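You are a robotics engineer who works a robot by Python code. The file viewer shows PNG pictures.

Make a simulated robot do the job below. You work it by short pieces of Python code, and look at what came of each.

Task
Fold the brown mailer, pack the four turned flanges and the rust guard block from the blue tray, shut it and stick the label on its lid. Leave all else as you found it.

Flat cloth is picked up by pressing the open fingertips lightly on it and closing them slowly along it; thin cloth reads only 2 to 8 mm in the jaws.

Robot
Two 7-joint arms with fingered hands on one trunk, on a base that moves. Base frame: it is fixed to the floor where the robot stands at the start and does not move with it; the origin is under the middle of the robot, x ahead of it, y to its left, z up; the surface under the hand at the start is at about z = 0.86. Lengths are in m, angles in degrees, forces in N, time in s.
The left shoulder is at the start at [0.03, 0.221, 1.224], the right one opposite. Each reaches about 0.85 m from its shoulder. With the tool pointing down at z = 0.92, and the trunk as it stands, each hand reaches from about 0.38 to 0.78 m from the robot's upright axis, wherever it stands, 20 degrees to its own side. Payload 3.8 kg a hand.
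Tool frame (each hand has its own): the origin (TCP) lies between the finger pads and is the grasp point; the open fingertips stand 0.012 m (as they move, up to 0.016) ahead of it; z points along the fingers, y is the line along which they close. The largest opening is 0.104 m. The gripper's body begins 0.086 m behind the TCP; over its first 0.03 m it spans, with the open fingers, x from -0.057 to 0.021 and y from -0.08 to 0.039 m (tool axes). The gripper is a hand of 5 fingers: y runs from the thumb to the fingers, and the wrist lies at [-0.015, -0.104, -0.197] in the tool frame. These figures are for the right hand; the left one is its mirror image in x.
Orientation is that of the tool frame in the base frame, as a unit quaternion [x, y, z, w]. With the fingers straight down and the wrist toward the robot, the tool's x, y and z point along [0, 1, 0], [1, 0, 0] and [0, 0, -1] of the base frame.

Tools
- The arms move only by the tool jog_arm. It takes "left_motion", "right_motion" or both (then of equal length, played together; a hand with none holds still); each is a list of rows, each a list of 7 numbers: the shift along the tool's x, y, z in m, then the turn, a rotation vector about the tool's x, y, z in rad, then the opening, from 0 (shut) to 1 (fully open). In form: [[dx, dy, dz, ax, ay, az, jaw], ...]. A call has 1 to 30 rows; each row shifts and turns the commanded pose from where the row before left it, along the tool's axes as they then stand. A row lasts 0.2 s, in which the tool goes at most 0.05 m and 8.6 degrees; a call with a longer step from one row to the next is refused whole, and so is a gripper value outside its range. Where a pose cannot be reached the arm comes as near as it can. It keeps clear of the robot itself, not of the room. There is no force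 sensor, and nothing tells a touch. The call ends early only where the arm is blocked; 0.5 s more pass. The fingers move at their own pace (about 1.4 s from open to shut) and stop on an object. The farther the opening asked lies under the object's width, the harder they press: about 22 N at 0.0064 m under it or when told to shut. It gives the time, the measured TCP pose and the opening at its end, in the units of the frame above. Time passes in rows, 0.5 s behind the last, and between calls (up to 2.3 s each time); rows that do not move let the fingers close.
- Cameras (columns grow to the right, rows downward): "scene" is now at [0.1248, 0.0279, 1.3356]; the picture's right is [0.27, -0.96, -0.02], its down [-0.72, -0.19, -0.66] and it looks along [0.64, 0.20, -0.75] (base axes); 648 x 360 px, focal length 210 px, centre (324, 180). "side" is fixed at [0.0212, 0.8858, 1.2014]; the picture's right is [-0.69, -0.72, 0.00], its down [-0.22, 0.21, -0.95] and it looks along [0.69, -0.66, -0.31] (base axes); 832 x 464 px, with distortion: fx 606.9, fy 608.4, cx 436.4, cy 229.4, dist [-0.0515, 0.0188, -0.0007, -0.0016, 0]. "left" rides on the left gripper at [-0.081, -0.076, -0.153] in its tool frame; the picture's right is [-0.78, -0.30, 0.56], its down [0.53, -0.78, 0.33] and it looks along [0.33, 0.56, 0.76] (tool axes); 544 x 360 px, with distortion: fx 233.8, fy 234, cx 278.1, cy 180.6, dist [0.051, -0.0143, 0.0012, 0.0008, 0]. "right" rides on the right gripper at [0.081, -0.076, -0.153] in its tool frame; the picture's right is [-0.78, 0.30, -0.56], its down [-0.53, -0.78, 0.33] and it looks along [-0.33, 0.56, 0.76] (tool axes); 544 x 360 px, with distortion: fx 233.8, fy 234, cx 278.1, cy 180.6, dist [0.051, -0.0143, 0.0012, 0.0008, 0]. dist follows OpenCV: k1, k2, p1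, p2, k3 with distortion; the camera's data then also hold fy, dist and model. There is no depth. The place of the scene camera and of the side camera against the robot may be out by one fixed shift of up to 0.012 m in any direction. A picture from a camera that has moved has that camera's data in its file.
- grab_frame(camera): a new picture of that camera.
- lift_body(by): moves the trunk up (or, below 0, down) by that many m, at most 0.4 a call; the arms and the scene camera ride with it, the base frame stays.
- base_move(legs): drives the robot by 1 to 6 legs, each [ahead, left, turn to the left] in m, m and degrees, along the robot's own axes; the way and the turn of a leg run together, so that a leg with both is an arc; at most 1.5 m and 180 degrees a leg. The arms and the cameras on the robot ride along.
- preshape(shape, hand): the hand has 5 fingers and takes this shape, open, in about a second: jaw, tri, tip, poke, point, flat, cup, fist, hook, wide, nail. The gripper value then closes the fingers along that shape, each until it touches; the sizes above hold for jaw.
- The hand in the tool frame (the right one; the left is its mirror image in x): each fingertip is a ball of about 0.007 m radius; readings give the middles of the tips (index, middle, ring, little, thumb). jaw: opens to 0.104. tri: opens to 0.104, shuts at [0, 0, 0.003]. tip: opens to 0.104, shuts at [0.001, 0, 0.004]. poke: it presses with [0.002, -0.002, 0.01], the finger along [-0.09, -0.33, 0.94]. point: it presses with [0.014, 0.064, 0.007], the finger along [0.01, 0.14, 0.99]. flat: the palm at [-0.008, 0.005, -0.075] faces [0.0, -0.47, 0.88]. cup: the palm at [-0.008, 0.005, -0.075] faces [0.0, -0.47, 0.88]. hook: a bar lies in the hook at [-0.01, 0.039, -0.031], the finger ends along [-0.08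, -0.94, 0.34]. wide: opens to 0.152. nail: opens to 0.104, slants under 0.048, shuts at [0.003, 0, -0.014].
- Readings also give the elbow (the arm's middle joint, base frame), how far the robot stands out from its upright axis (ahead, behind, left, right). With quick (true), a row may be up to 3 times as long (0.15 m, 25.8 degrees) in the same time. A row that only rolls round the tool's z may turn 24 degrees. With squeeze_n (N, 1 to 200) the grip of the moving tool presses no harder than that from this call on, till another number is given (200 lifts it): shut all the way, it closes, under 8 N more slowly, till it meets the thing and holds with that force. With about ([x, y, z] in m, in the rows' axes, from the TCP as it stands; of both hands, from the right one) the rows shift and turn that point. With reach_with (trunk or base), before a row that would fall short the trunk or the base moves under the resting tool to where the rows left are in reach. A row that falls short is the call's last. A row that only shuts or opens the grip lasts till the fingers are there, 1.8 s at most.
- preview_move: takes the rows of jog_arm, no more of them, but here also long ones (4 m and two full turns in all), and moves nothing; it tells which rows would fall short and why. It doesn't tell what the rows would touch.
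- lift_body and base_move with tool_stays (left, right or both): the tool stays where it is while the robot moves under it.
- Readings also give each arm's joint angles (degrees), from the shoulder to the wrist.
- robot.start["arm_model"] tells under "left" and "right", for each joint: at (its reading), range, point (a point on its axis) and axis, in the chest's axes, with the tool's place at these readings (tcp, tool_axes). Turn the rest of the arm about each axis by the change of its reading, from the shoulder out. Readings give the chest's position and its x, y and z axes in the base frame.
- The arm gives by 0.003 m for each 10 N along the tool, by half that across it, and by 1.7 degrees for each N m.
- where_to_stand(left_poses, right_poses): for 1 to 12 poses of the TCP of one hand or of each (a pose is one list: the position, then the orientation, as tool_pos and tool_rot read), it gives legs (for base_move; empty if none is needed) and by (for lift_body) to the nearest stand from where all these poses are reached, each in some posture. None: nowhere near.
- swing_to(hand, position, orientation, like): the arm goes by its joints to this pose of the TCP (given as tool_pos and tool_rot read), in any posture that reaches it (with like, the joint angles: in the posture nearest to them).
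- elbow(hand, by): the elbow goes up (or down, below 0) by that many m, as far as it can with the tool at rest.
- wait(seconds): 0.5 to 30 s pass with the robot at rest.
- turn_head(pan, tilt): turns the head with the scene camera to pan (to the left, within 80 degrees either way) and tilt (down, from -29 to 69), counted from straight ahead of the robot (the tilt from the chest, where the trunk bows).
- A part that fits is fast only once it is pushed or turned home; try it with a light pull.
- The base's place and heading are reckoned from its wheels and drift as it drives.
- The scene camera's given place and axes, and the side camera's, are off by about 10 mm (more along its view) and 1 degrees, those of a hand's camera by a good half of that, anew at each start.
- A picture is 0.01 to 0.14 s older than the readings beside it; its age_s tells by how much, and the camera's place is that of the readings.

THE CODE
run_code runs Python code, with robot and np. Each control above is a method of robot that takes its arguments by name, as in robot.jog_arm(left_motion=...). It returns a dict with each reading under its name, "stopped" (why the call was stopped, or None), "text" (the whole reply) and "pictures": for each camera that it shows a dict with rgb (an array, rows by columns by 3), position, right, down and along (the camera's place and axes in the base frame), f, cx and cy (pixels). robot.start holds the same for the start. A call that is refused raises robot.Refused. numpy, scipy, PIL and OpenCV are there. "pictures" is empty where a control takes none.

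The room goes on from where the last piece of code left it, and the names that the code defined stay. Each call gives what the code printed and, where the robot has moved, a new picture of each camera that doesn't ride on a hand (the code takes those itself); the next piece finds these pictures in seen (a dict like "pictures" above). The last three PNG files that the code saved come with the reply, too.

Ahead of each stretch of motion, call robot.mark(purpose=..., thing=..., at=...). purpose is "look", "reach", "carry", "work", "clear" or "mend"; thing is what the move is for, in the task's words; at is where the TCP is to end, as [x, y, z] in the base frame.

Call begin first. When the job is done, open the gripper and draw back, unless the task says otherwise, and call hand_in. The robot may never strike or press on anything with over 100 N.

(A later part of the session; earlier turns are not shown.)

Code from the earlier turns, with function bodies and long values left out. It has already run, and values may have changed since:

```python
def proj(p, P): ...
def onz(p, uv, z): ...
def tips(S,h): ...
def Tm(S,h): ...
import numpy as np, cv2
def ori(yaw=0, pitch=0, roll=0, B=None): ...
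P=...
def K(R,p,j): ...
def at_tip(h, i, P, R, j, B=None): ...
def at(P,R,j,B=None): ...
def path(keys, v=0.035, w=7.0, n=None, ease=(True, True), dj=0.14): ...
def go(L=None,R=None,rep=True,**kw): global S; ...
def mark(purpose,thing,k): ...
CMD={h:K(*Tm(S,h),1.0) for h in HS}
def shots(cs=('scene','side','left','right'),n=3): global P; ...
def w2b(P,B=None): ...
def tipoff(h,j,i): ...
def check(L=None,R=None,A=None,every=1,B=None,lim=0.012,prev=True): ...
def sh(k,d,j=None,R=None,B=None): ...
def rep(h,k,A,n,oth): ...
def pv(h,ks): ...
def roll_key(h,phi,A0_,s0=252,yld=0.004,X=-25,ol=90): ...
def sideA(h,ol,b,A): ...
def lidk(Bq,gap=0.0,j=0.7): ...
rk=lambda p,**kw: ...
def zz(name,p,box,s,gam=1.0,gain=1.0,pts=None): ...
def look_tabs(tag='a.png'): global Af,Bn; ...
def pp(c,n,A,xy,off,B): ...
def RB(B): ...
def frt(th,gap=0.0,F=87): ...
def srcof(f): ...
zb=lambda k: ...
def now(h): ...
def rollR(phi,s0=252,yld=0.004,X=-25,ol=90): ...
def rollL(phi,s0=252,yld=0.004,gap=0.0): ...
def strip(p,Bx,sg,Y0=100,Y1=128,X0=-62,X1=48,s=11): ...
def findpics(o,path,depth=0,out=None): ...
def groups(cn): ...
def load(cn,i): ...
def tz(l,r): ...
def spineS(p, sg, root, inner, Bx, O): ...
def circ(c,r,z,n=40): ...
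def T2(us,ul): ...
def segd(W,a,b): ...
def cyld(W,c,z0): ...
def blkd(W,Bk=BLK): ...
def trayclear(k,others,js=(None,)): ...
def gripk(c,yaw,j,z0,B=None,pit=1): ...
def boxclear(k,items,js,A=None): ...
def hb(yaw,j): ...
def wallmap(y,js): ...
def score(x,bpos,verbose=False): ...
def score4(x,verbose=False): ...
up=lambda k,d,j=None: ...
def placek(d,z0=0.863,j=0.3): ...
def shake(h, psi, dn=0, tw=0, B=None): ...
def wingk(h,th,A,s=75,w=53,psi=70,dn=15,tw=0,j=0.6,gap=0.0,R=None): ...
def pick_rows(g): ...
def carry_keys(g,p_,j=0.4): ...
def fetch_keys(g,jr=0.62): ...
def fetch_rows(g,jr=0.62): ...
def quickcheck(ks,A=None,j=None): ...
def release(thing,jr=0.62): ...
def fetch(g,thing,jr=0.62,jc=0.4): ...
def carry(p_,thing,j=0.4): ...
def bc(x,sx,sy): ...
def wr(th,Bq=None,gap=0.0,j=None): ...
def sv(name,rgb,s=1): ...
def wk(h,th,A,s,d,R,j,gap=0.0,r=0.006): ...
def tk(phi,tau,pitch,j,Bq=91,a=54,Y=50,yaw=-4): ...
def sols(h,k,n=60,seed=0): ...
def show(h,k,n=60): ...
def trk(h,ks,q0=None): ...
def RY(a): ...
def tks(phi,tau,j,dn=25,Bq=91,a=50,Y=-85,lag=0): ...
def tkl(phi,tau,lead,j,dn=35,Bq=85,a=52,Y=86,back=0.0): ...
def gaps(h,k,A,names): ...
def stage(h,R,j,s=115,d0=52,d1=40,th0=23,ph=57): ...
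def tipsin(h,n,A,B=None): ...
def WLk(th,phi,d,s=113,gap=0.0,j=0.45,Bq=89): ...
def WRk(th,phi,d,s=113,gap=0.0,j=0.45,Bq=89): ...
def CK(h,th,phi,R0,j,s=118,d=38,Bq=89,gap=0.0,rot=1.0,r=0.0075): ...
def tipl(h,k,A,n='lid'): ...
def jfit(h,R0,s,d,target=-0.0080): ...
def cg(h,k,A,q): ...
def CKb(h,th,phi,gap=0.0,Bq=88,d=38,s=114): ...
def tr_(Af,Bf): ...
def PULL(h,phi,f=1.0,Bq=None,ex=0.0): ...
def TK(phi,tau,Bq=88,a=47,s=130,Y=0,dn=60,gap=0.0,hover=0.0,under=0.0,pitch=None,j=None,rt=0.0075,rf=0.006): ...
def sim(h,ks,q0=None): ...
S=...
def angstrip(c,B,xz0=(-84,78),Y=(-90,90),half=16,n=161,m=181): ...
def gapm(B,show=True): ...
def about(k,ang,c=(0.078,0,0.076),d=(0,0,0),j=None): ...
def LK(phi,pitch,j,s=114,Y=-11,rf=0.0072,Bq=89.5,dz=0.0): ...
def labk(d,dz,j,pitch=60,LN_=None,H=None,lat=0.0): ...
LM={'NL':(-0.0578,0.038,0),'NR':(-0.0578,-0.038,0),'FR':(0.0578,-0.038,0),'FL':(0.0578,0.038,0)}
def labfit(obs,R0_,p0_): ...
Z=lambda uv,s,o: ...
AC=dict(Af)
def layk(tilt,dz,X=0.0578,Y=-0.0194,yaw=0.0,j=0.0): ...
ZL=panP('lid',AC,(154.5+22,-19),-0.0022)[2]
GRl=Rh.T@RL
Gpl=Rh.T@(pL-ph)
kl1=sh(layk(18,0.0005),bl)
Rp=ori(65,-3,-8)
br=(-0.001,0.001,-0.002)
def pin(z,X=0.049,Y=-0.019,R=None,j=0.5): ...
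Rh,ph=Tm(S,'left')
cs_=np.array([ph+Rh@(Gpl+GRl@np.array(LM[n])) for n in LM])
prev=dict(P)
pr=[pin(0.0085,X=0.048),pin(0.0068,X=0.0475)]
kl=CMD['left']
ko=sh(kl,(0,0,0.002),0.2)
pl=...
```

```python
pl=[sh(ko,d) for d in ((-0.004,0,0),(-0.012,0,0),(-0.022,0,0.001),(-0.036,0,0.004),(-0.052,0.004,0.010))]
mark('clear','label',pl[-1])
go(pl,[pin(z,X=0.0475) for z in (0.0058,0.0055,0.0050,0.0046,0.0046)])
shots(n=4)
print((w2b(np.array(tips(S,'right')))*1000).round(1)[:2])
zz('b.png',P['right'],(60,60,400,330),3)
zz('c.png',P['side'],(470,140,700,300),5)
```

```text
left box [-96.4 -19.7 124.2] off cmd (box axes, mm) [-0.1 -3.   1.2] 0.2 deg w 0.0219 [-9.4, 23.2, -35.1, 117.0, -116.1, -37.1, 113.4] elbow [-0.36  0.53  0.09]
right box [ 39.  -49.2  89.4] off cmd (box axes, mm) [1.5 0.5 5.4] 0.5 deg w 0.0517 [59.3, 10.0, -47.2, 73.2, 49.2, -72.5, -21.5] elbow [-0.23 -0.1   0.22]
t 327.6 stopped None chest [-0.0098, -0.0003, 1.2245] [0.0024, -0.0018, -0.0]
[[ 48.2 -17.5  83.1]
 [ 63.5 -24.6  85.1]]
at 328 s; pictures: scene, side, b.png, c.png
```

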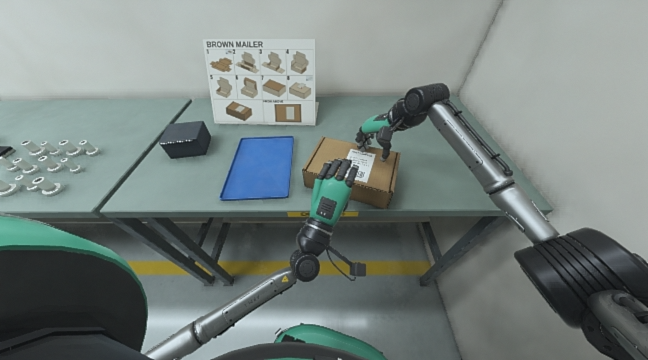

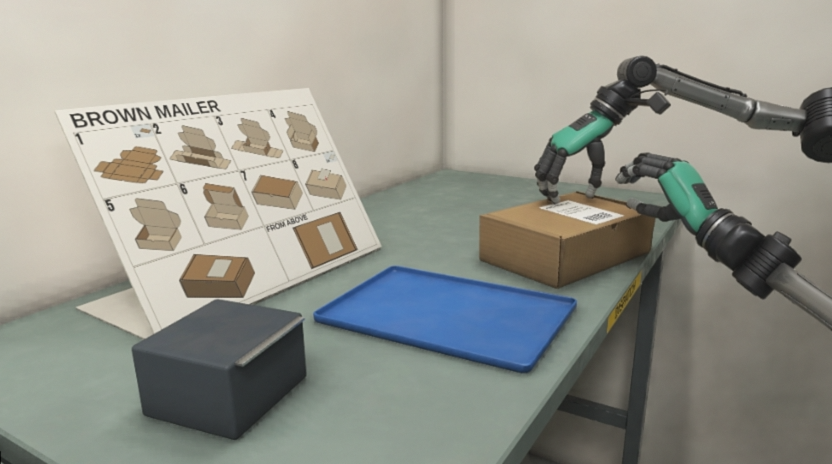

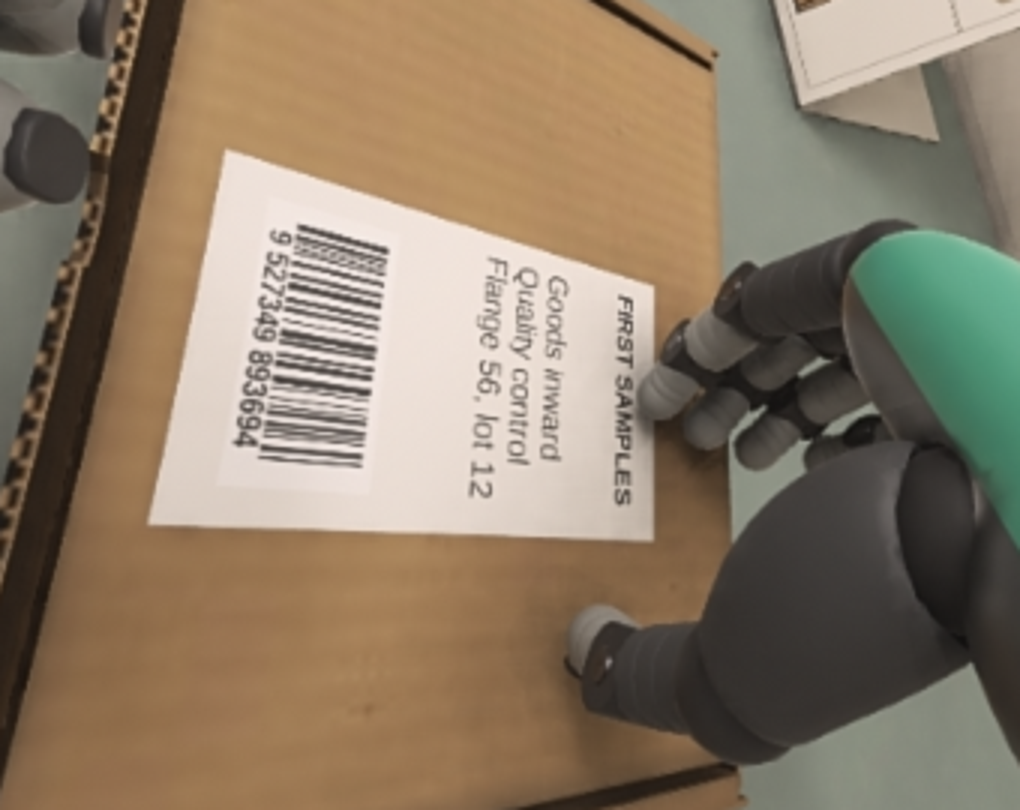

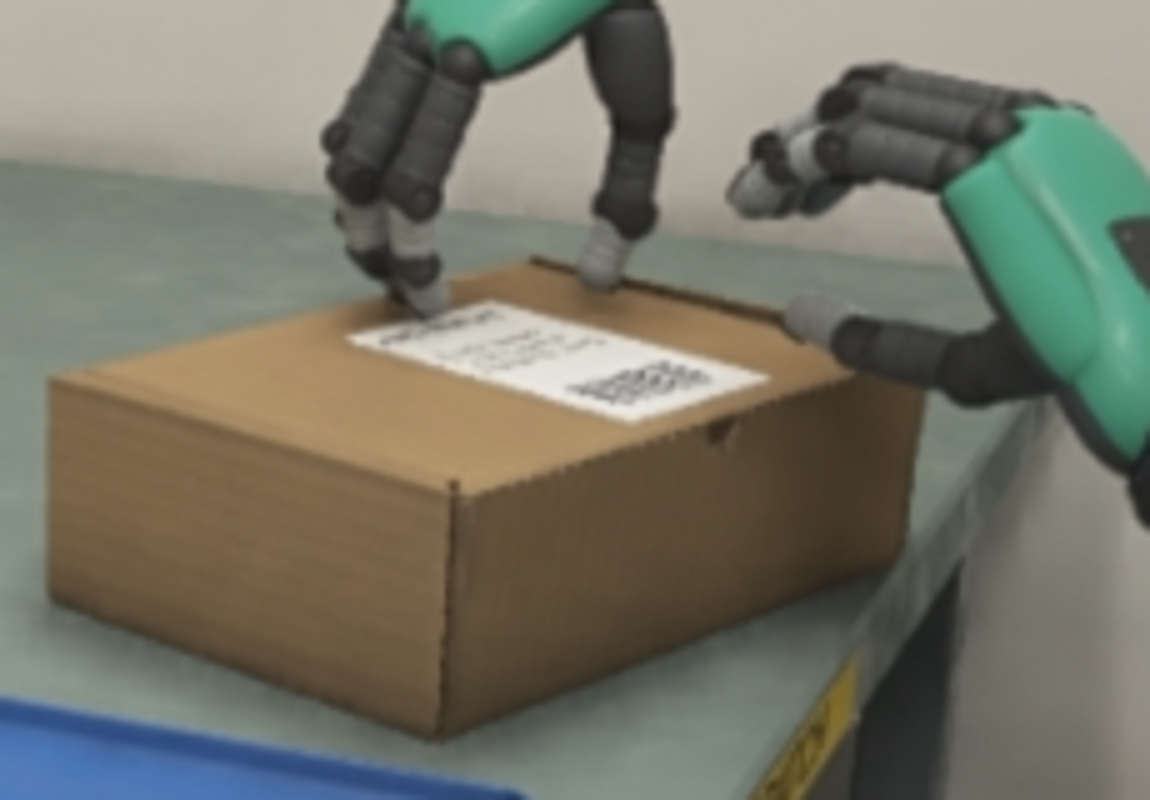

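```python
lc=[(226,149),(654,285),(654,541),(148,524)]
print([(w2b(np.array(onz(P['right'],Z(u,3,(60,60)),0.863+z)).ravel())*1000).round(1).tolist() for u,z in zip(lc,(0.0733,0.0755,0.0755,0.0733))])
Rq=ori(65,0,3); jq=0.33
def prs(X,dz,Y=-0.019):
    k=at(np.array([X,Y,0.1]),Rq,jq); T=w2b(np.array([k[1]+k[0]@tipoff('right',jq,i) for i in (0,1,2,4)]))
    h=T[:,2]-0.0075-(ZL+(T[:,0]-0.058)*0.022)
    return sh(k,(-0.001,0.001,-h.min()+dz-0.0022)),h-h.min()
print((prs(-0.036,0)[1]*1000).round(1))
kl=CMD['left']; kend=K(ori(0,62),np.array([0.385,0.30,1.05]),1.0)
pl=path([kl,sh(kl,(-0.030,0.060,0.030),0.45),kend],v=0.04,w=7)
k0=CMD['right']
pr=path([k0,sh(k0,(0,0,0.012)),prs(-0.010,0.014)[0],prs(-0.036,0.006)[0]],n=7)
pr=[k0]+pr+[prs(-0.036,d)[0] for d in (0.001,-0.003,-0.0055,-0.006,-0.006)]
print(len(pl),len(pr))
check(pl,pr,AC,every=2,lim=0.012)
```

```text
[[-64.5, 17.2, 73.3], [49.2, 17.5, 75.5], [48.7, -58.8, 75.5], [-65.2, -57.9, 73.3]]
[1.6 0.  2.7 2.6]
8 13
0 l [-104.   -3.  131.] j0.26 [ -11.   26.  -34.  120. -114.  -37.  114.]  
0 r [ 38. -50.  84.] j0.50 [ 59.  10. -48.  72.  49. -73. -22.]  B/ring_tip 5, lid/index_tip -3
2 l [-132.   56.  157.] j0.50 [ -20.   38.  -25.  130. -109.  -39.  117.]  
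2 r [ 35. -47.  97.] j0.49 [ 61.  10. -47.  73.  51. -74. -21.]  lid/index_tip 10
4 l [-157.  125.  176.] j0.74 [-38.  51.  -6. 139. -98. -41. 122.]  
4 r [  2. -22.  98.] j0.35 [ 58.   9. -46.  75.  56. -75. -17.]  
6 l [-178.  193.  186.] j0.95 [-61.  51.  23. 144. -90. -34. 131.]  
6 r [-29. -18.  93.] j0.33 [ 55.  11. -47.  83.  55. -76. -13.]  lid/middle_tip 9
8 l [-182.  211.  187.] j1.00 [-61.  44.  27. 144. -91. -25. 135.] ERR 5 1 
8 r [-37. -18.  85.] j0.33 [ 53.  12. -48.  85.  55. -75. -12.]  lid/middle_tip 0
10 l [-182.  211.  187.] j1.00 [-59.  41.  27. 144. -93. -22. 135.] ERR 5 1 
10 r [-37. -18.  78.] j0.33 [ 53.  12. -48.  84.  55. -74. -12.]  lid/middle_tip -6
12 l [-182.  211.  187.] j1.00 [-57.  39.  26. 144. -95. -20. 135.] ERR 5 1 
12 r [-37. -18.  78.] j0.33 [ 53.  13. -49.  84.  55. -74. -12.]  lid/middle_tip -7
left hand would fall short: row 7, 8 (row 7: joint 4 at its end (1 is at the shoulder); short by 0.019 m and 3.0 degrees; the last pose is in reach with the trunk moved by 0.05 m; with reach_with the robot looks for a place from which the rows are in reach)
at 328 s; pictures: scene, side
```

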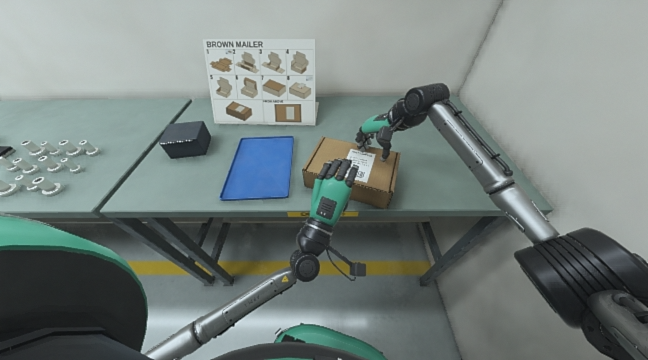

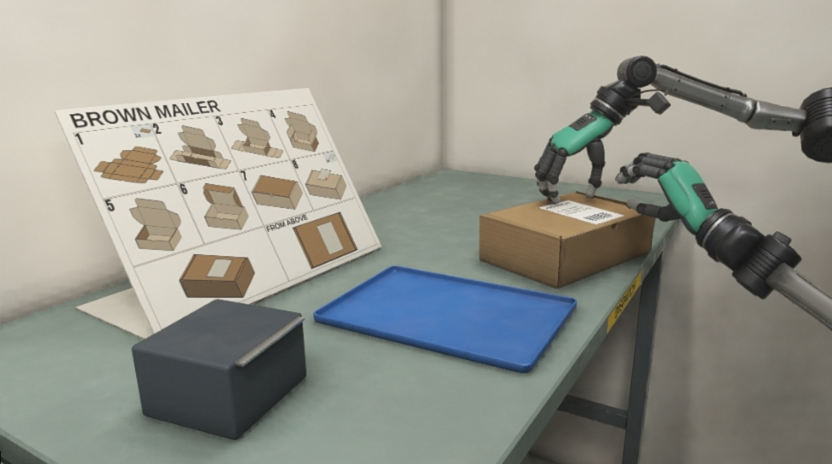

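```python
print('lid edges by the same camera',[(w2b(np.array(onz(P['right'],Z(u,3,(60,60)),0.863+z)).ravel())*1000).round(1).tolist() for u,z in (((722,200),0.076),((735,680),0.076),((160,120),0.073),((30,660),0.073))])
Rq=ori(65,2,2); print((prs(-0.036,0)[1]*1000).round(1))
kend=K(ori(5,55),np.array([0.435,0.34,1.035]),1.0)
pl=path([kl,sh(kl,(-0.022,0.060,0.026),0.45),kend],v=0.04,w=7)
pr=path([k0,sh(k0,(0,0,0.013)),prs(-0.012,0.014)[0],prs(-0.038,0.006)[0]],n=7)
pr=[k0]+pr+[prs(-0.038,d)[0] for d in (0.001,-0.003,-0.0055,-0.006,-0.006,-0.006)]
t=pv('left',pl); print(len(pl),t); assert t.startswith('every')
check(pl,pr,AC,every=3,lim=0.012,prev=False)
mark('work','label',pr[-1])
go(pl,pr)
shots(n=4)
print((w2b(np.array(tips(S,'right')))*1000).round(1))
zz('b.png',P['right'],(60,30,440,340),3)
zz('c.png',P['side'],(470,140,700,300),5)
```

```text
lid edges by the same camera [[80.3, 57.8, 76.0], [78.4, -96.1, 76.0], [-75.7, 18.9, 73.0], [-76.3, -78.6, 73.0]]
[1.3 0.  3.  0.7]
9 every row is in reach
0 l [-103.   -3.  130.] j0.26 [ -11.   26.  -34.  120. -115.  -37.  114.]  
0 r [ 38. -50.  84.] j0.50 [ 59.  10. -48.  72.  49. -73. -22.]  B/ring_tip 5, lid/index_tip -3
3 l [-123.   91.  158.] j0.60 [ -22.   43.  -19.  131. -105.  -38.  120.]  
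3 r [ 21. -36.  97.] j0.42 [ 59.  10. -46.  75.  53. -74. -19.]  
6 l [-131.  202.  171.] j0.90 [-43.  51.  12. 138. -76. -31. 115.]  
6 r [-31. -18.  92.] j0.33 [ 53.  12. -46.  85.  54. -74. -13.]  lid/thumb_tip 8
9 l [-135.  254.  172.] j1.00 [-51.  51.  28. 139. -51. -25. 102.]  
9 r [-39. -18.  80.] j0.33 [ 51.  13. -48.  87.  54. -73. -12.]  lid/thumb_tip -4
12 l [-135.  254.  172.] j1.00 [-49.  48.  27. 139. -48. -23.  98.]  
12 r [-39. -18.  77.] j0.33 [ 52.  14. -48.  87.  54. -72. -12.]  lid/thumb_tip -7
13 l [-135.  254.  172.] j1.00 [-48.  48.  27. 139. -48. -23.  97.]  
13 r [-39. -18.  77.] j0.33 [ 52.  14. -48.  87.  54. -72. -12.]  lid/thumb_tip -7
left box [-134.6  252.7  174. ] off cmd (box axes, mm) [ 0.2 -0.9  2. ] 0.2 deg w 0.0953 [-49.5, 50.6, 26.7, 138.8, -50.5, -25.2, 101.3] elbow [-0.4   0.68  0.23]
right box [-40.4 -19.4  83.5] off cmd (box axes, mm) [-1.4 -1.4  6.8] 0.3 deg w 0.0338 [50.1, 12.2, -45.2, 87.3, 52.1, -74.3, -12.9] elbow [-0.26 -0.1   0.18]
t 331.4 stopped None chest [-0.0114, -0.0004, 1.2261] [0.0024, -0.0018, -0.0]
[[-35.5   4.8  80.2]
 [-20.9  -3.3  80.3]
 [ -5.1  -9.1  83.8]
 [  9.2 -12.8  95.5]
 [-51.4 -42.1  79.6]]
at 333 s; pictures: scene, side, b.png, c.png
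```

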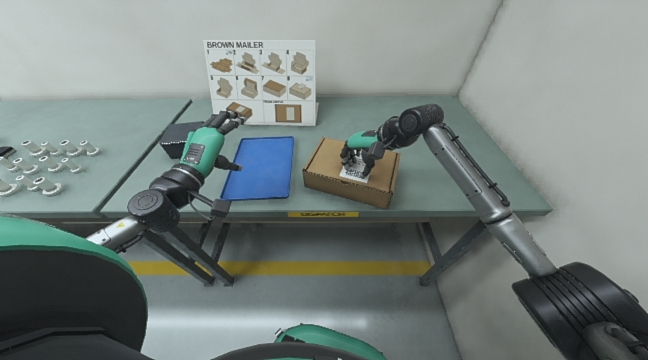

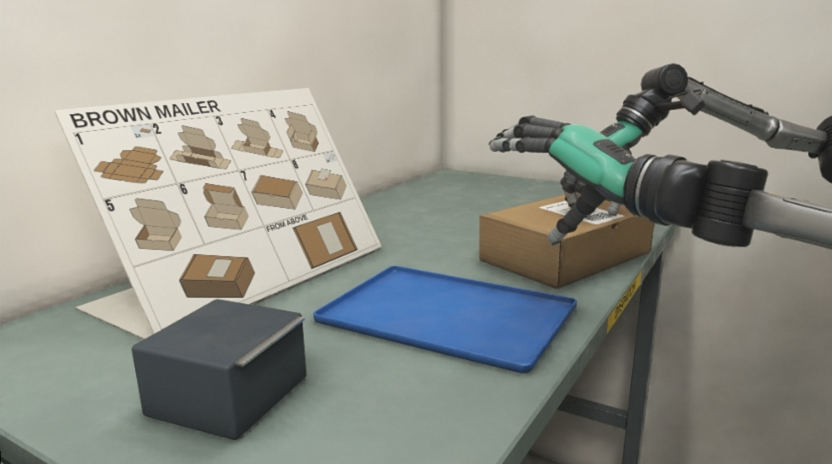

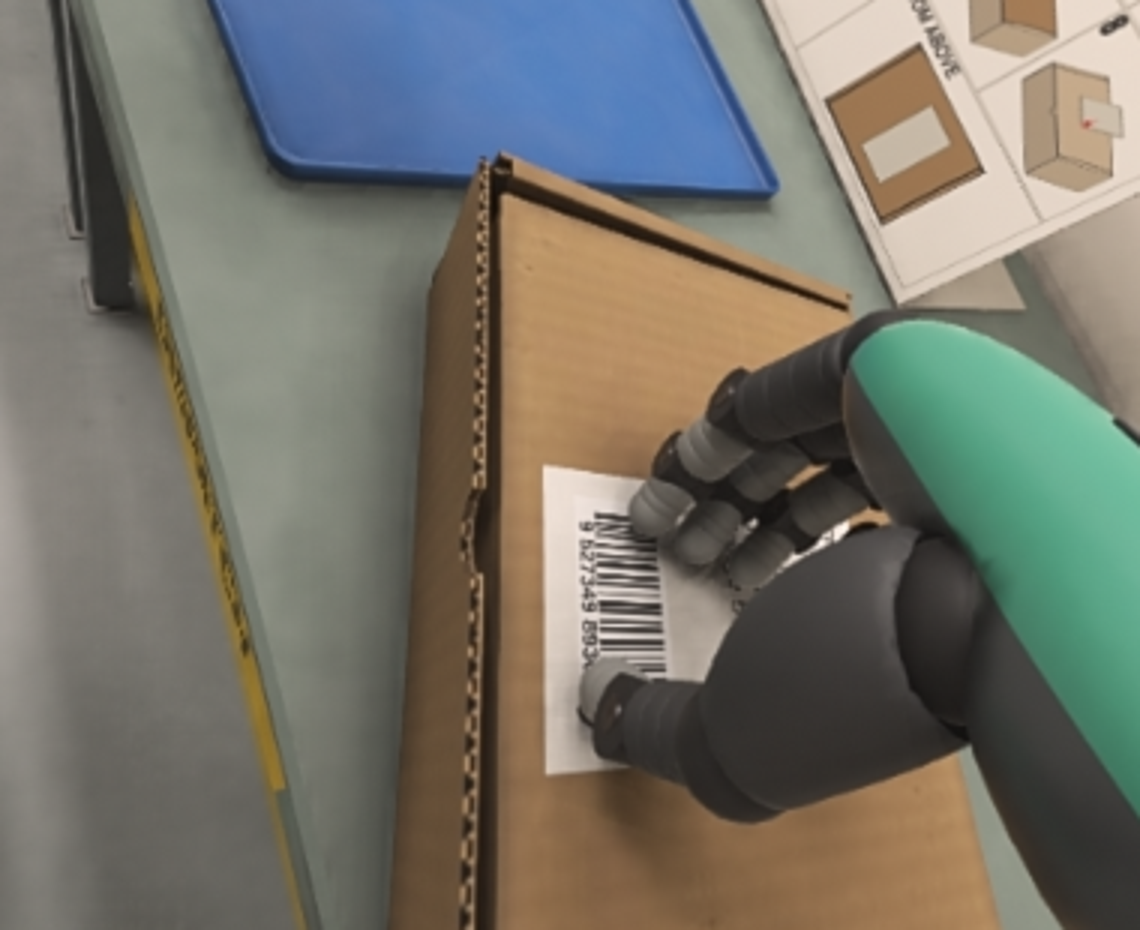

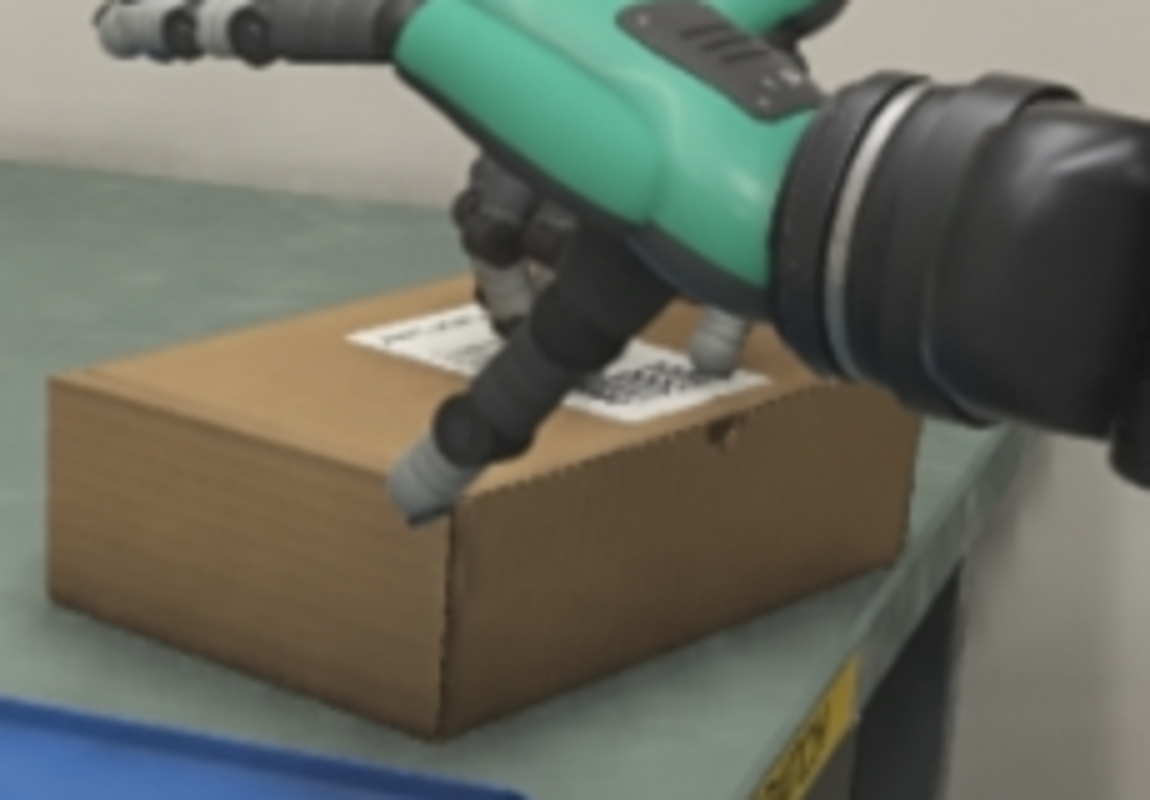

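```python
prev=dict(P)
pr=[prs(-0.038,-0.0042)[0],prs(-0.0375,-0.003)[0],prs(-0.035,-0.003)[0],prs(-0.032,-0.003)[0],prs(-0.0285,-0.003)[0]]
mark('work','label',prs(0.012,-0.003)[0])
go(None,pr)
shots(n=4)
print((w2b(np.array(tips(S,'right')))*1000).round(1)[[0,4]])
a=np.asarray(prev['side']['rgb'],float)[185:295,470:670]; b=np.asarray(P['side']['rgb'],float)[185:295,470:670]
sv('c.png',np.concatenate([a,b],0),5)
a=np.asarray(prev['right']['rgb'],float)[150:310,190:350]; b=np.asarray(P['right']['rgb'],float)[150:310,190:350]
sv('b.png',np.concatenate([a,b],1),4)
```

```text
left box [-134.2  253.1  174. ] off cmd (box axes, mm) [ 0.5 -0.5  2. ] 0.2 deg w 0.0953 [-49.4, 50.7, 26.7, 138.8, -50.5, -25.2, 101.3] elbow [-0.4   0.68  0.23]
right box [-30.  -18.4  84.5] off cmd (box axes, mm) [-0.5 -0.4  4.6] 0.2 deg w 0.0357 [51.2, 11.4, -44.9, 84.6, 52.8, -74.0, -14.2] elbow [-0.26 -0.1   0.18]
t 334.8 stopped None chest [-0.0113, -0.0001, 1.2261] [0.0024, -0.0018, -0.0]
[[-25.    5.8  81.2]
 [-41.9 -41.3  80.5]]
at 337 s; pictures: scene, side, c.png, b.png
```

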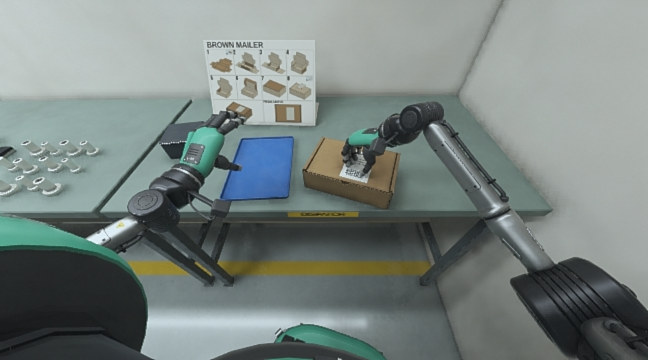

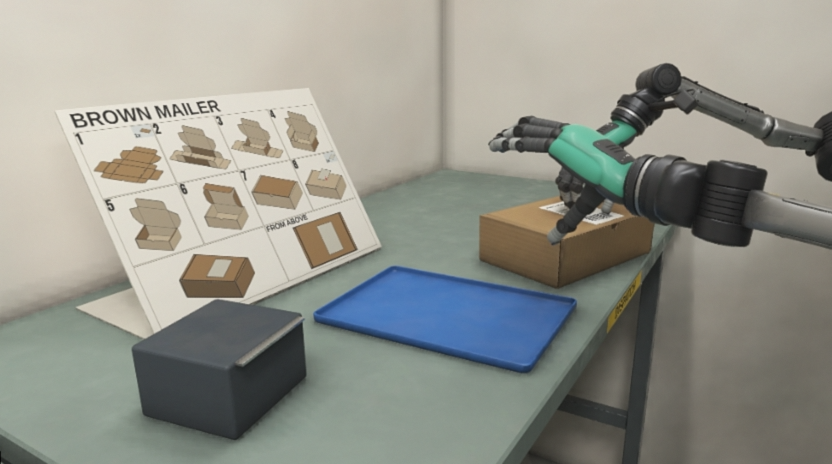

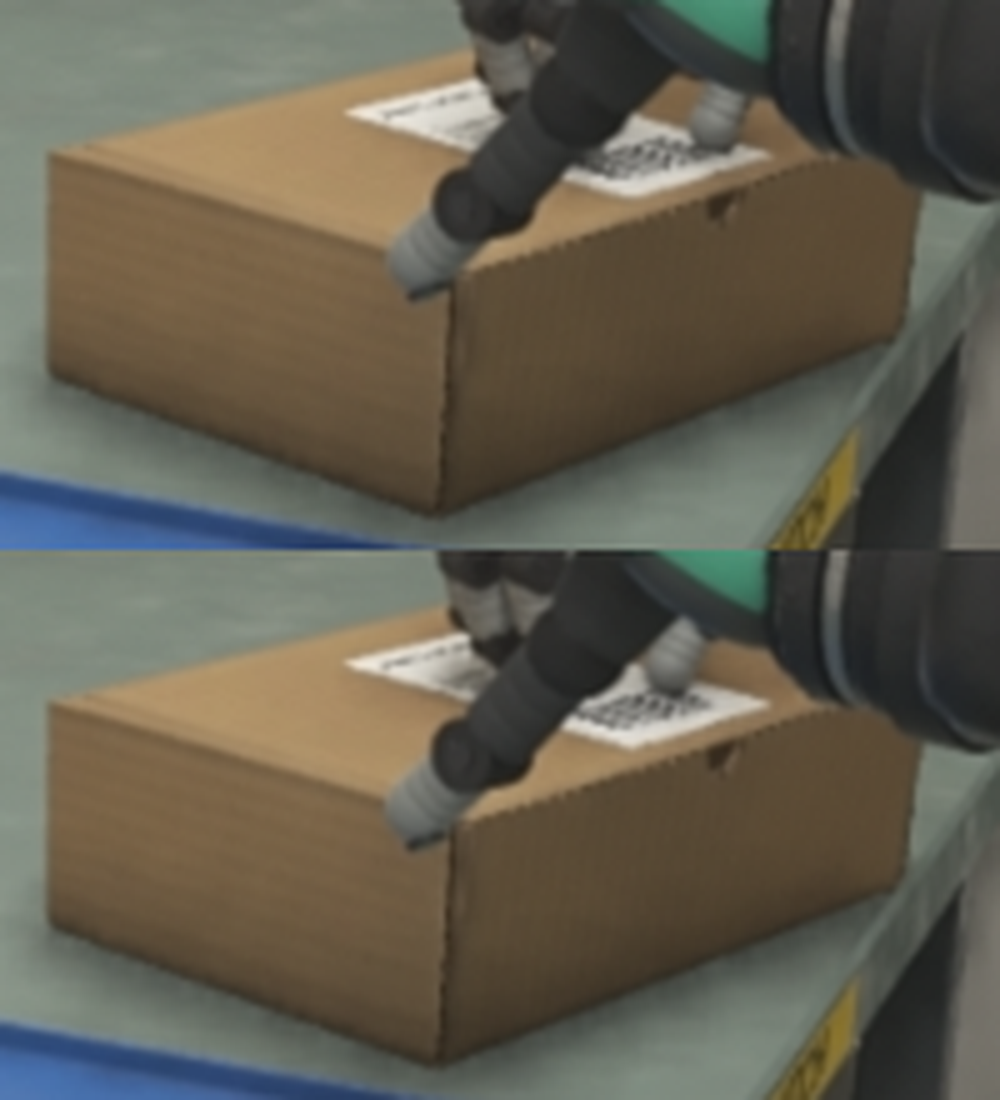

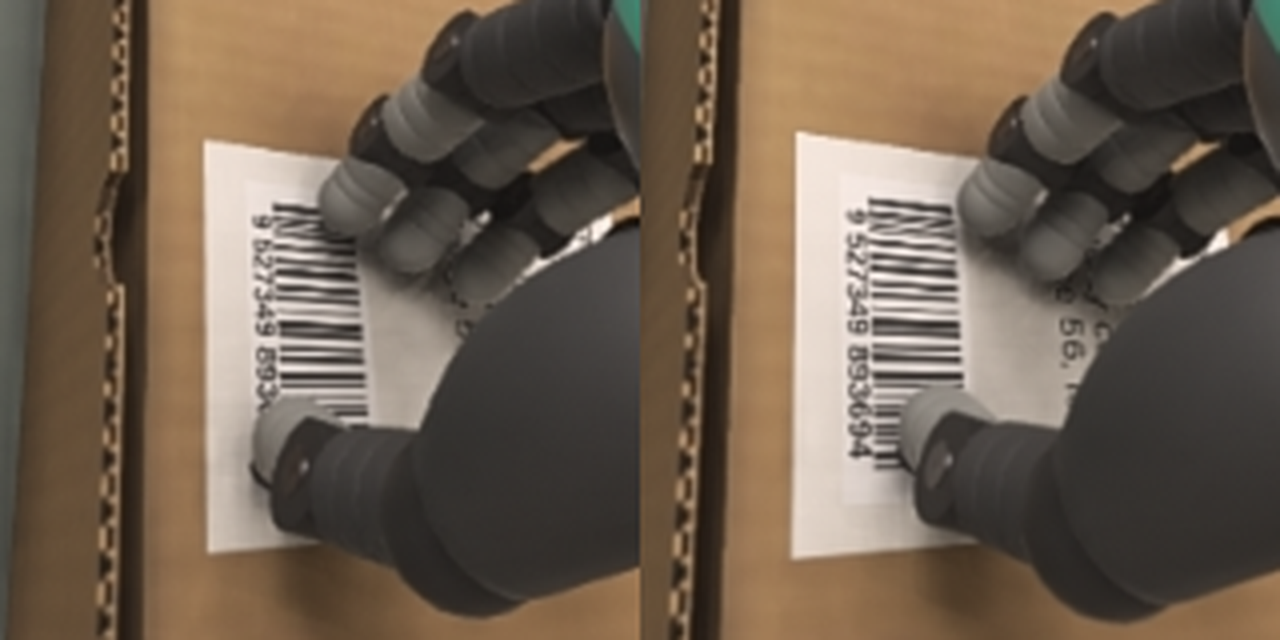

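```python
import inspect
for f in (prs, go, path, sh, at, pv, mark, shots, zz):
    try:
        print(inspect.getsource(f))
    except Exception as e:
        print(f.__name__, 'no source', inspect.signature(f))
print(CMD['right'])
for X in (-0.0285,-0.022,-0.012,-0.002,0.006,0.010):
    k,h = prs(X,-0.003)
    print(X, k, h)
```

```text
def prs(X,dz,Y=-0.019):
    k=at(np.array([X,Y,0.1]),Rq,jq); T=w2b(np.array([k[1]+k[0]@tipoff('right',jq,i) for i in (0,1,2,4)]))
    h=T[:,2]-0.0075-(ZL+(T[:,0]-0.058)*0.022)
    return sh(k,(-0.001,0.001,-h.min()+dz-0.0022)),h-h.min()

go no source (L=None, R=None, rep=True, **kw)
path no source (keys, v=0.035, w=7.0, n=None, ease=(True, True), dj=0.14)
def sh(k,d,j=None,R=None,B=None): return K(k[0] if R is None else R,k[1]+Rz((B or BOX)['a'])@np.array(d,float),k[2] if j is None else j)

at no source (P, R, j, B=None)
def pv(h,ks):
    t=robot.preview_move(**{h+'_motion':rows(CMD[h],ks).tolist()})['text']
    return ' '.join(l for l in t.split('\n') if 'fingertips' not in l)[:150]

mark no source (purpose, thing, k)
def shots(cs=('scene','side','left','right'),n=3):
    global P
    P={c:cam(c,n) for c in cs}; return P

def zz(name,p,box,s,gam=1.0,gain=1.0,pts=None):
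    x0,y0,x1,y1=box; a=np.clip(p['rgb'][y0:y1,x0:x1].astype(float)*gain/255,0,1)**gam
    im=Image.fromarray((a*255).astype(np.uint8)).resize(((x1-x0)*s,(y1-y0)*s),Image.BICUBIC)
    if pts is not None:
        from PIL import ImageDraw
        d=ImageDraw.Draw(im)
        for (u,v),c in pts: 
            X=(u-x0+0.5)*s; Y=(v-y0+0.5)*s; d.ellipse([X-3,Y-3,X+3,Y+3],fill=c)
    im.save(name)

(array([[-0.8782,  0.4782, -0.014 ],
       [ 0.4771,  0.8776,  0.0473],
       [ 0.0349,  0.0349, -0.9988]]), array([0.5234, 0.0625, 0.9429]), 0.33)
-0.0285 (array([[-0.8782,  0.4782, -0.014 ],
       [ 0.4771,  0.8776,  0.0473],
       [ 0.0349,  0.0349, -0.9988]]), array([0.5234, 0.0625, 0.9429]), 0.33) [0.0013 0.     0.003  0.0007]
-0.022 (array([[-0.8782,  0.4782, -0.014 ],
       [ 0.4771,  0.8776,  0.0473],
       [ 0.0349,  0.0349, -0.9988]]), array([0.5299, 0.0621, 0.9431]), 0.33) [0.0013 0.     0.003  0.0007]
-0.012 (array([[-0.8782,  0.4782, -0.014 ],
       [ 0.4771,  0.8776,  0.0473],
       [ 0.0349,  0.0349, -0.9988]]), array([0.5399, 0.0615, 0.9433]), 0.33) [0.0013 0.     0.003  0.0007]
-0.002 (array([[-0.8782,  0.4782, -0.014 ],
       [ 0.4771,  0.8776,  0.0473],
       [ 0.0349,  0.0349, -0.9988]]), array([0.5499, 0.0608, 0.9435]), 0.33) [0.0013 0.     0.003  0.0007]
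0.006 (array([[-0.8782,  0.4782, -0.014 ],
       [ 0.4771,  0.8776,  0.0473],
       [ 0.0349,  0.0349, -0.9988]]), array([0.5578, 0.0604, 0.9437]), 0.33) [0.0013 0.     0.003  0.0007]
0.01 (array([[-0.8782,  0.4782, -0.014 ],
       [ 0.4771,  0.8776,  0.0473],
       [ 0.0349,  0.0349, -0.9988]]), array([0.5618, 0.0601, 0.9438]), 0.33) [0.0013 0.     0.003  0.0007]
at 337 s; pictures: none, as the robot has not moved
```

```python
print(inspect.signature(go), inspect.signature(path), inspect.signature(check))
ks1=[prs(X,-0.003)[0] for X in (-0.022,-0.012,-0.002,0.006,0.010)]+[prs(0.010,-0.0055)[0]]*2
kend=ks1[-1]
up1=sh(kend,(0,0,0.02))
up2=sh(kend,(-0.01,-0.02,0.06),j=0.5)
up3=sh(kend,(-0.04,-0.10,0.10),j=0.85)
up4=sh(kend,(-0.075,-0.20,0.11),j=1.0)
print(up4[1], w2b(np.array([up4[1]])))
import copy
print(pv('right',ks1))
print(pv('right',ks1+[up1,up2,up3,up4]))
shots()
zz('/tmp/a.png',P['scene'],(200,60,460,260),4)
zz('/tmp/b.png',P['side'],(0,0,832,464),1)
```

```text
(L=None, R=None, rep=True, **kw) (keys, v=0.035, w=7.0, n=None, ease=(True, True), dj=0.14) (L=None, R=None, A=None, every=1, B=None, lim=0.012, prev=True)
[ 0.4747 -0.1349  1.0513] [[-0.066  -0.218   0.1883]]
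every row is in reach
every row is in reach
at 340 s; pictures: scene, side, a.png, b.png
```

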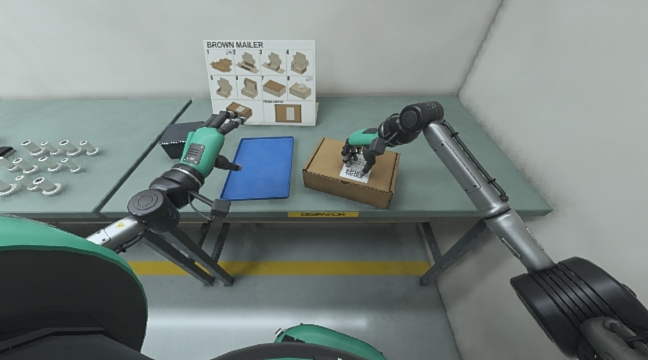

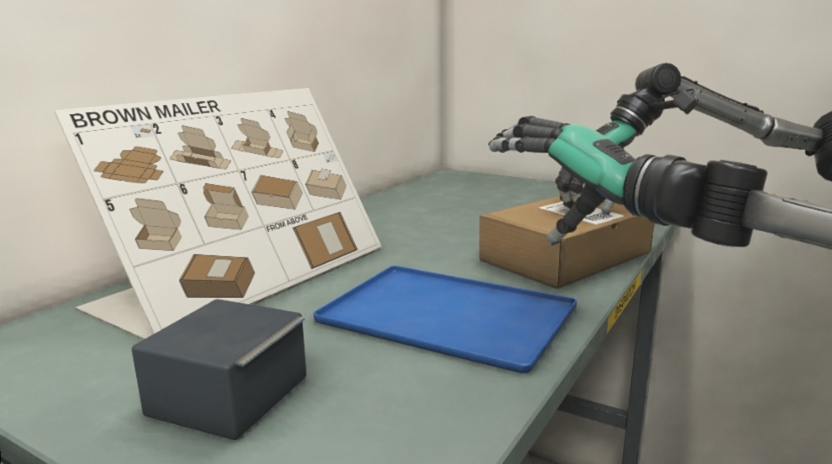

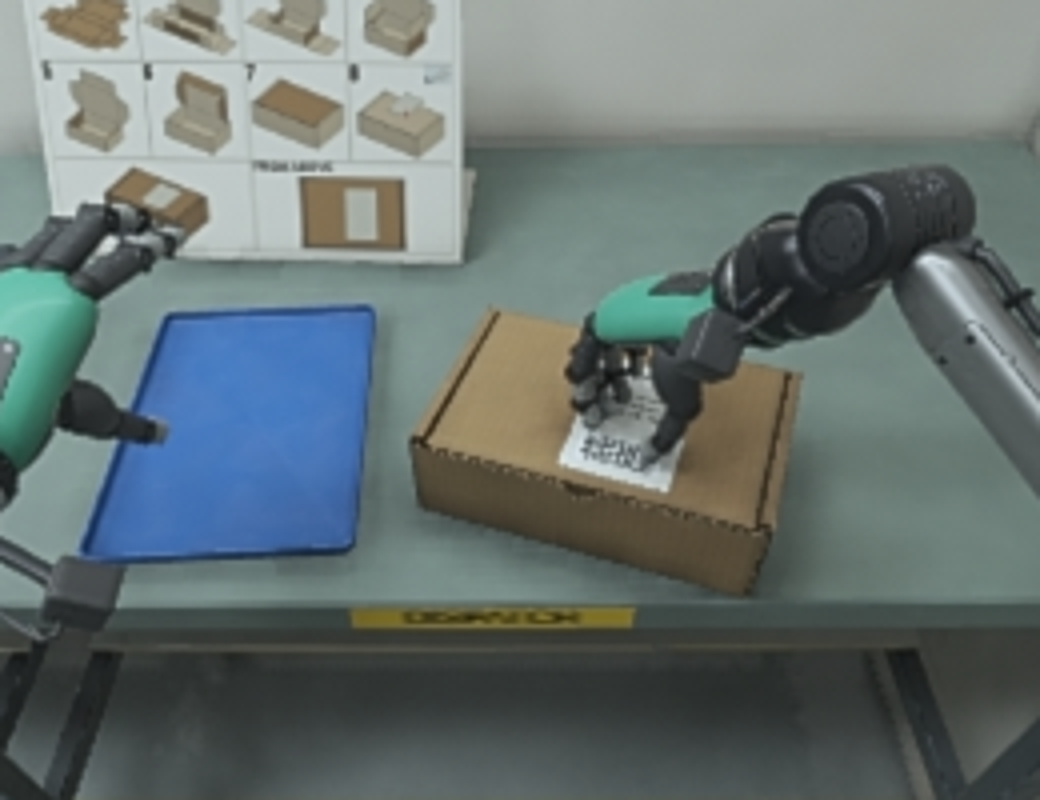

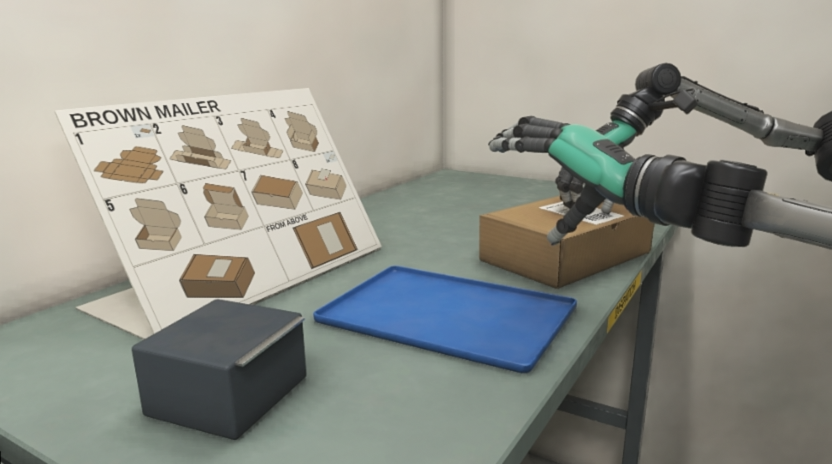

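```python
mark('work','label',ks1[-1])
go(R=ks1)
shots()
zz('/tmp/a.png',P['scene'],(280,110,430,230),7)
zz('/tmp/b.png',P['right'],(0,0,544,360),2)
```

```text
left box [-135.   253.   174.3] off cmd (box axes, mm) [-0.3 -0.6  2.3] 0.3 deg w 0.0953 [-49.4, 50.7, 26.7, 138.8, -50.5, -25.1, 101.3] elbow [-0.4   0.68  0.23]
right box [  6.7 -18.1  85. ] off cmd (box axes, mm) [-2.3 -0.1  6.7] 0.4 deg w 0.0355 [55.9, 7.9, -44.0, 73.2, 54.8, -72.3, -20.1] elbow [-0.23 -0.08  0.2 ]
t 342.1 stopped None chest [-0.0118, -0.0004, 1.2268] [0.0024, -0.0018, -0.0]
at 343 s; pictures: scene, side, a.png, b.png
```

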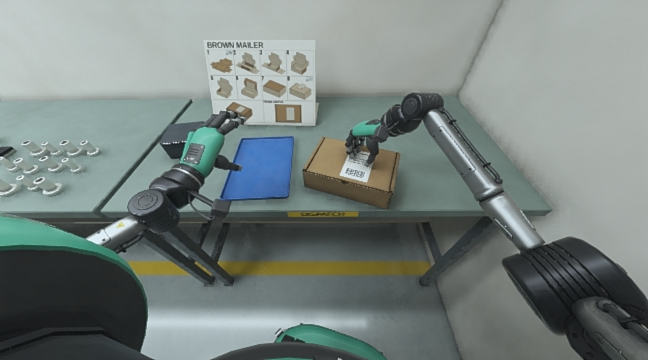

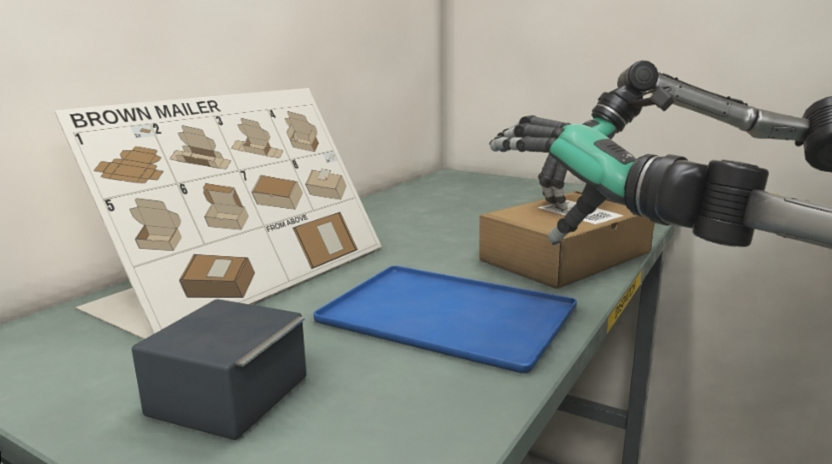

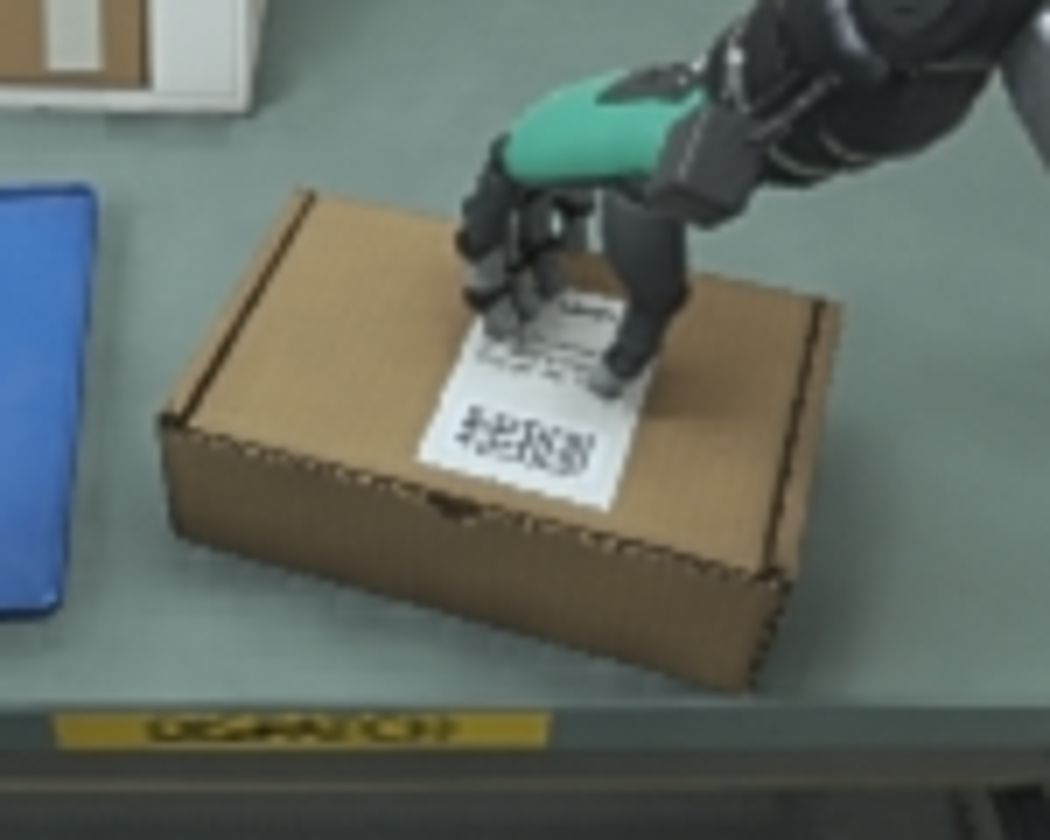

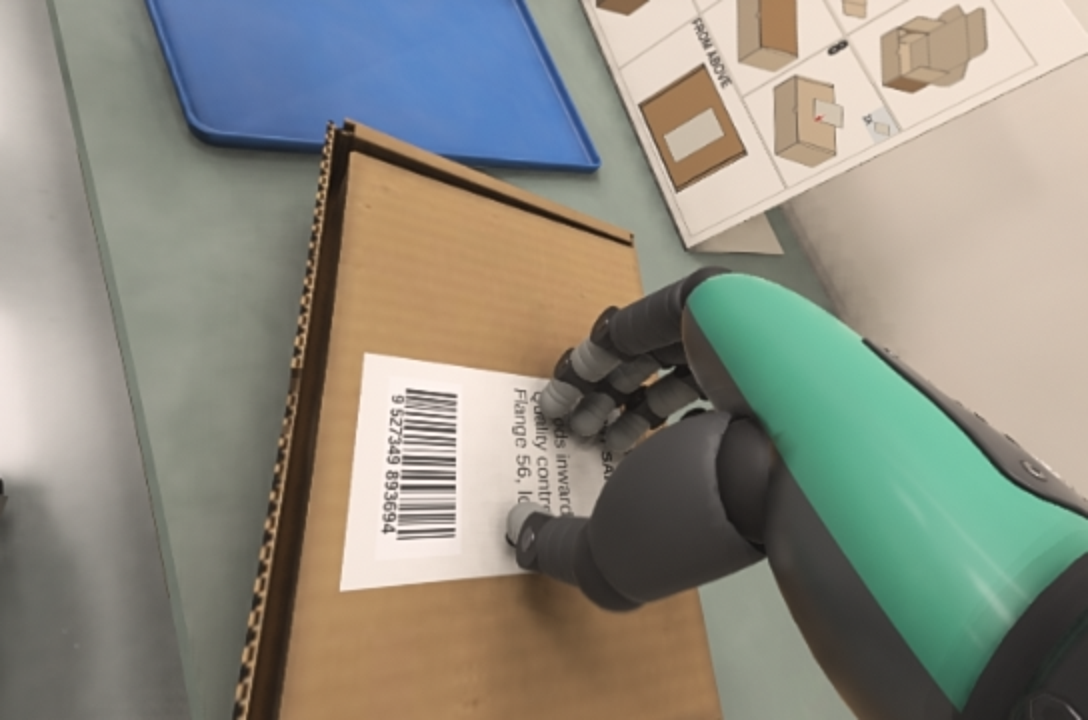

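```python
kend=CMD['right']
ks=path([kend,sh(kend,(0,0,0.03)),sh(kend,(-0.01,-0.025,0.07),j=0.55),sh(kend,(-0.04,-0.10,0.105),j=0.9),sh(kend,(-0.075,-0.20,0.115),j=1.0)],v=0.03)
print(len(ks))
for k in ks: print(np.round(w2b(np.array([k[1]]))[0]*1000), round(k[2],2))
print(pv('right',ks))
```

```text
11
[  9. -18.  92.] 0.33
[  9. -19. 115.] 0.34
[  3. -34. 140.] 0.48
[ -5. -54. 157.] 0.62
[-15. -78. 170.] 0.75
[ -25. -104.  180.] 0.86
[ -35. -129.  185.] 0.92
[ -45. -155.  189.] 0.96
[ -54. -182.  192.] 0.99
[ -62. -205.  193.] 1.0
[ -66. -218.  193.] 1.0
every row is in reach
at 346 s; pictures: scene, side
```

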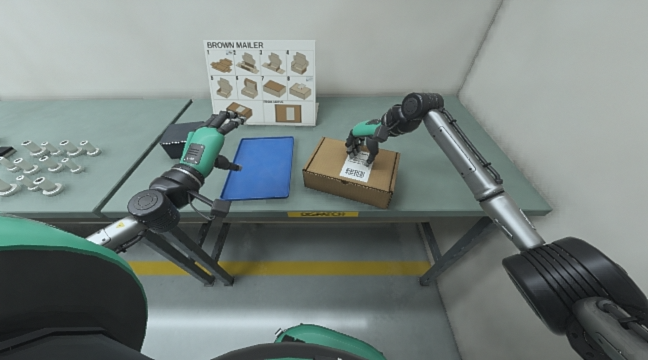

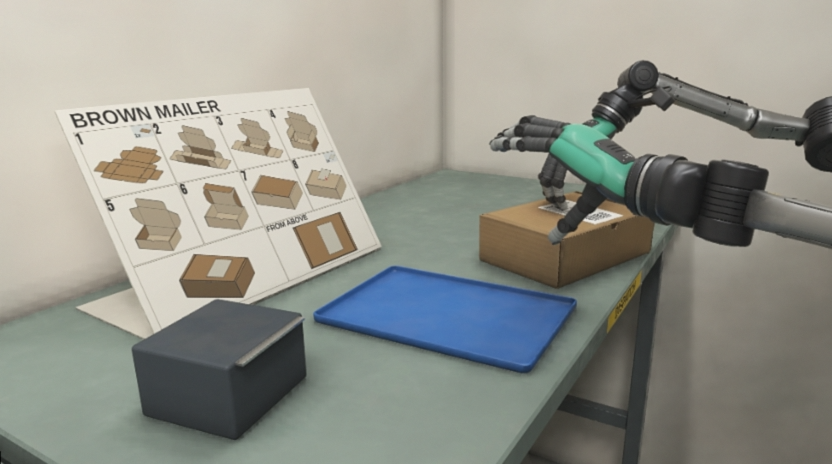

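```python
print(check(R=ks,A=AC))
# wall foot points from the scene picture (table's right end and floor/wall line)
p=P['scene']
def ray(p,u,v):
    d=np.array(p['along'])+np.array(p['right'])*(u-p['cx'])/p['f']+np.array(p['down'])*(v-p['cy'])/p['f']
    return np.array(p['position']),d
for (u,v,z) in [(457,96,0.862),(551,209,0.862),(440,300,0.0),(460,355,0.0)]:
    o,d=ray(p,u,v); print((u,v),np.round(o+d*(z-o[2])/d[2],3))
k=ks[-1]; print('wrist',k[1]+k[0]@np.array([-0.015,-0.104,-0.197]))
```

```text
0 r [  9. -18.  92.] j0.33 [ 57.   8. -44.  73.  55. -72. -20.]  lid/thumb_tip 7
1 r [  9. -19. 115.] j0.34 [ 59.   8. -44.  74.  56. -75. -19.]  
2 r [  3. -34. 140.] j0.48 [ 59.  11. -42.  79.  58. -78. -17.]  
3 r [ -5. -54. 157.] j0.62 [ 59.  14. -41.  83.  60. -81. -15.]  
4 r [-15. -78. 170.] j0.75 [ 58.  18. -39.  88.  62. -83. -14.]  
5 r [ -25. -104.  180.] j0.86 [ 57.  22. -38.  93.  64. -85. -14.]  
6 r [ -35. -129.  185.] j0.92 [ 55.  26. -36.  98.  67. -86. -14.]  
7 r [ -45. -155.  189.] j0.96 [ 54.  30. -34. 101.  70. -87. -14.]  
8 r [ -54. -182.  192.] j0.99 [ 52.  35. -31. 104.  73. -87. -15.]  
9 r [ -62. -205.  193.] j1.00 [ 50.  39. -29. 107.  76. -87. -16.]  
10 r [ -66. -218.  193.] j1.00 [ 49.  41. -28. 108.  78. -87. -17.]  
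every row is in reach
None
(457, 96) [ 1.218 -0.306  0.862]
(551, 209) [ 0.592 -0.474  0.862]
(440, 300) [ 0.564 -0.509  0.   ]
(460, 355) [ 0.336 -0.586  0.   ]
wrist [ 0.4409 -0.2427  1.2489]
at 348 s; pictures: scene, side
```

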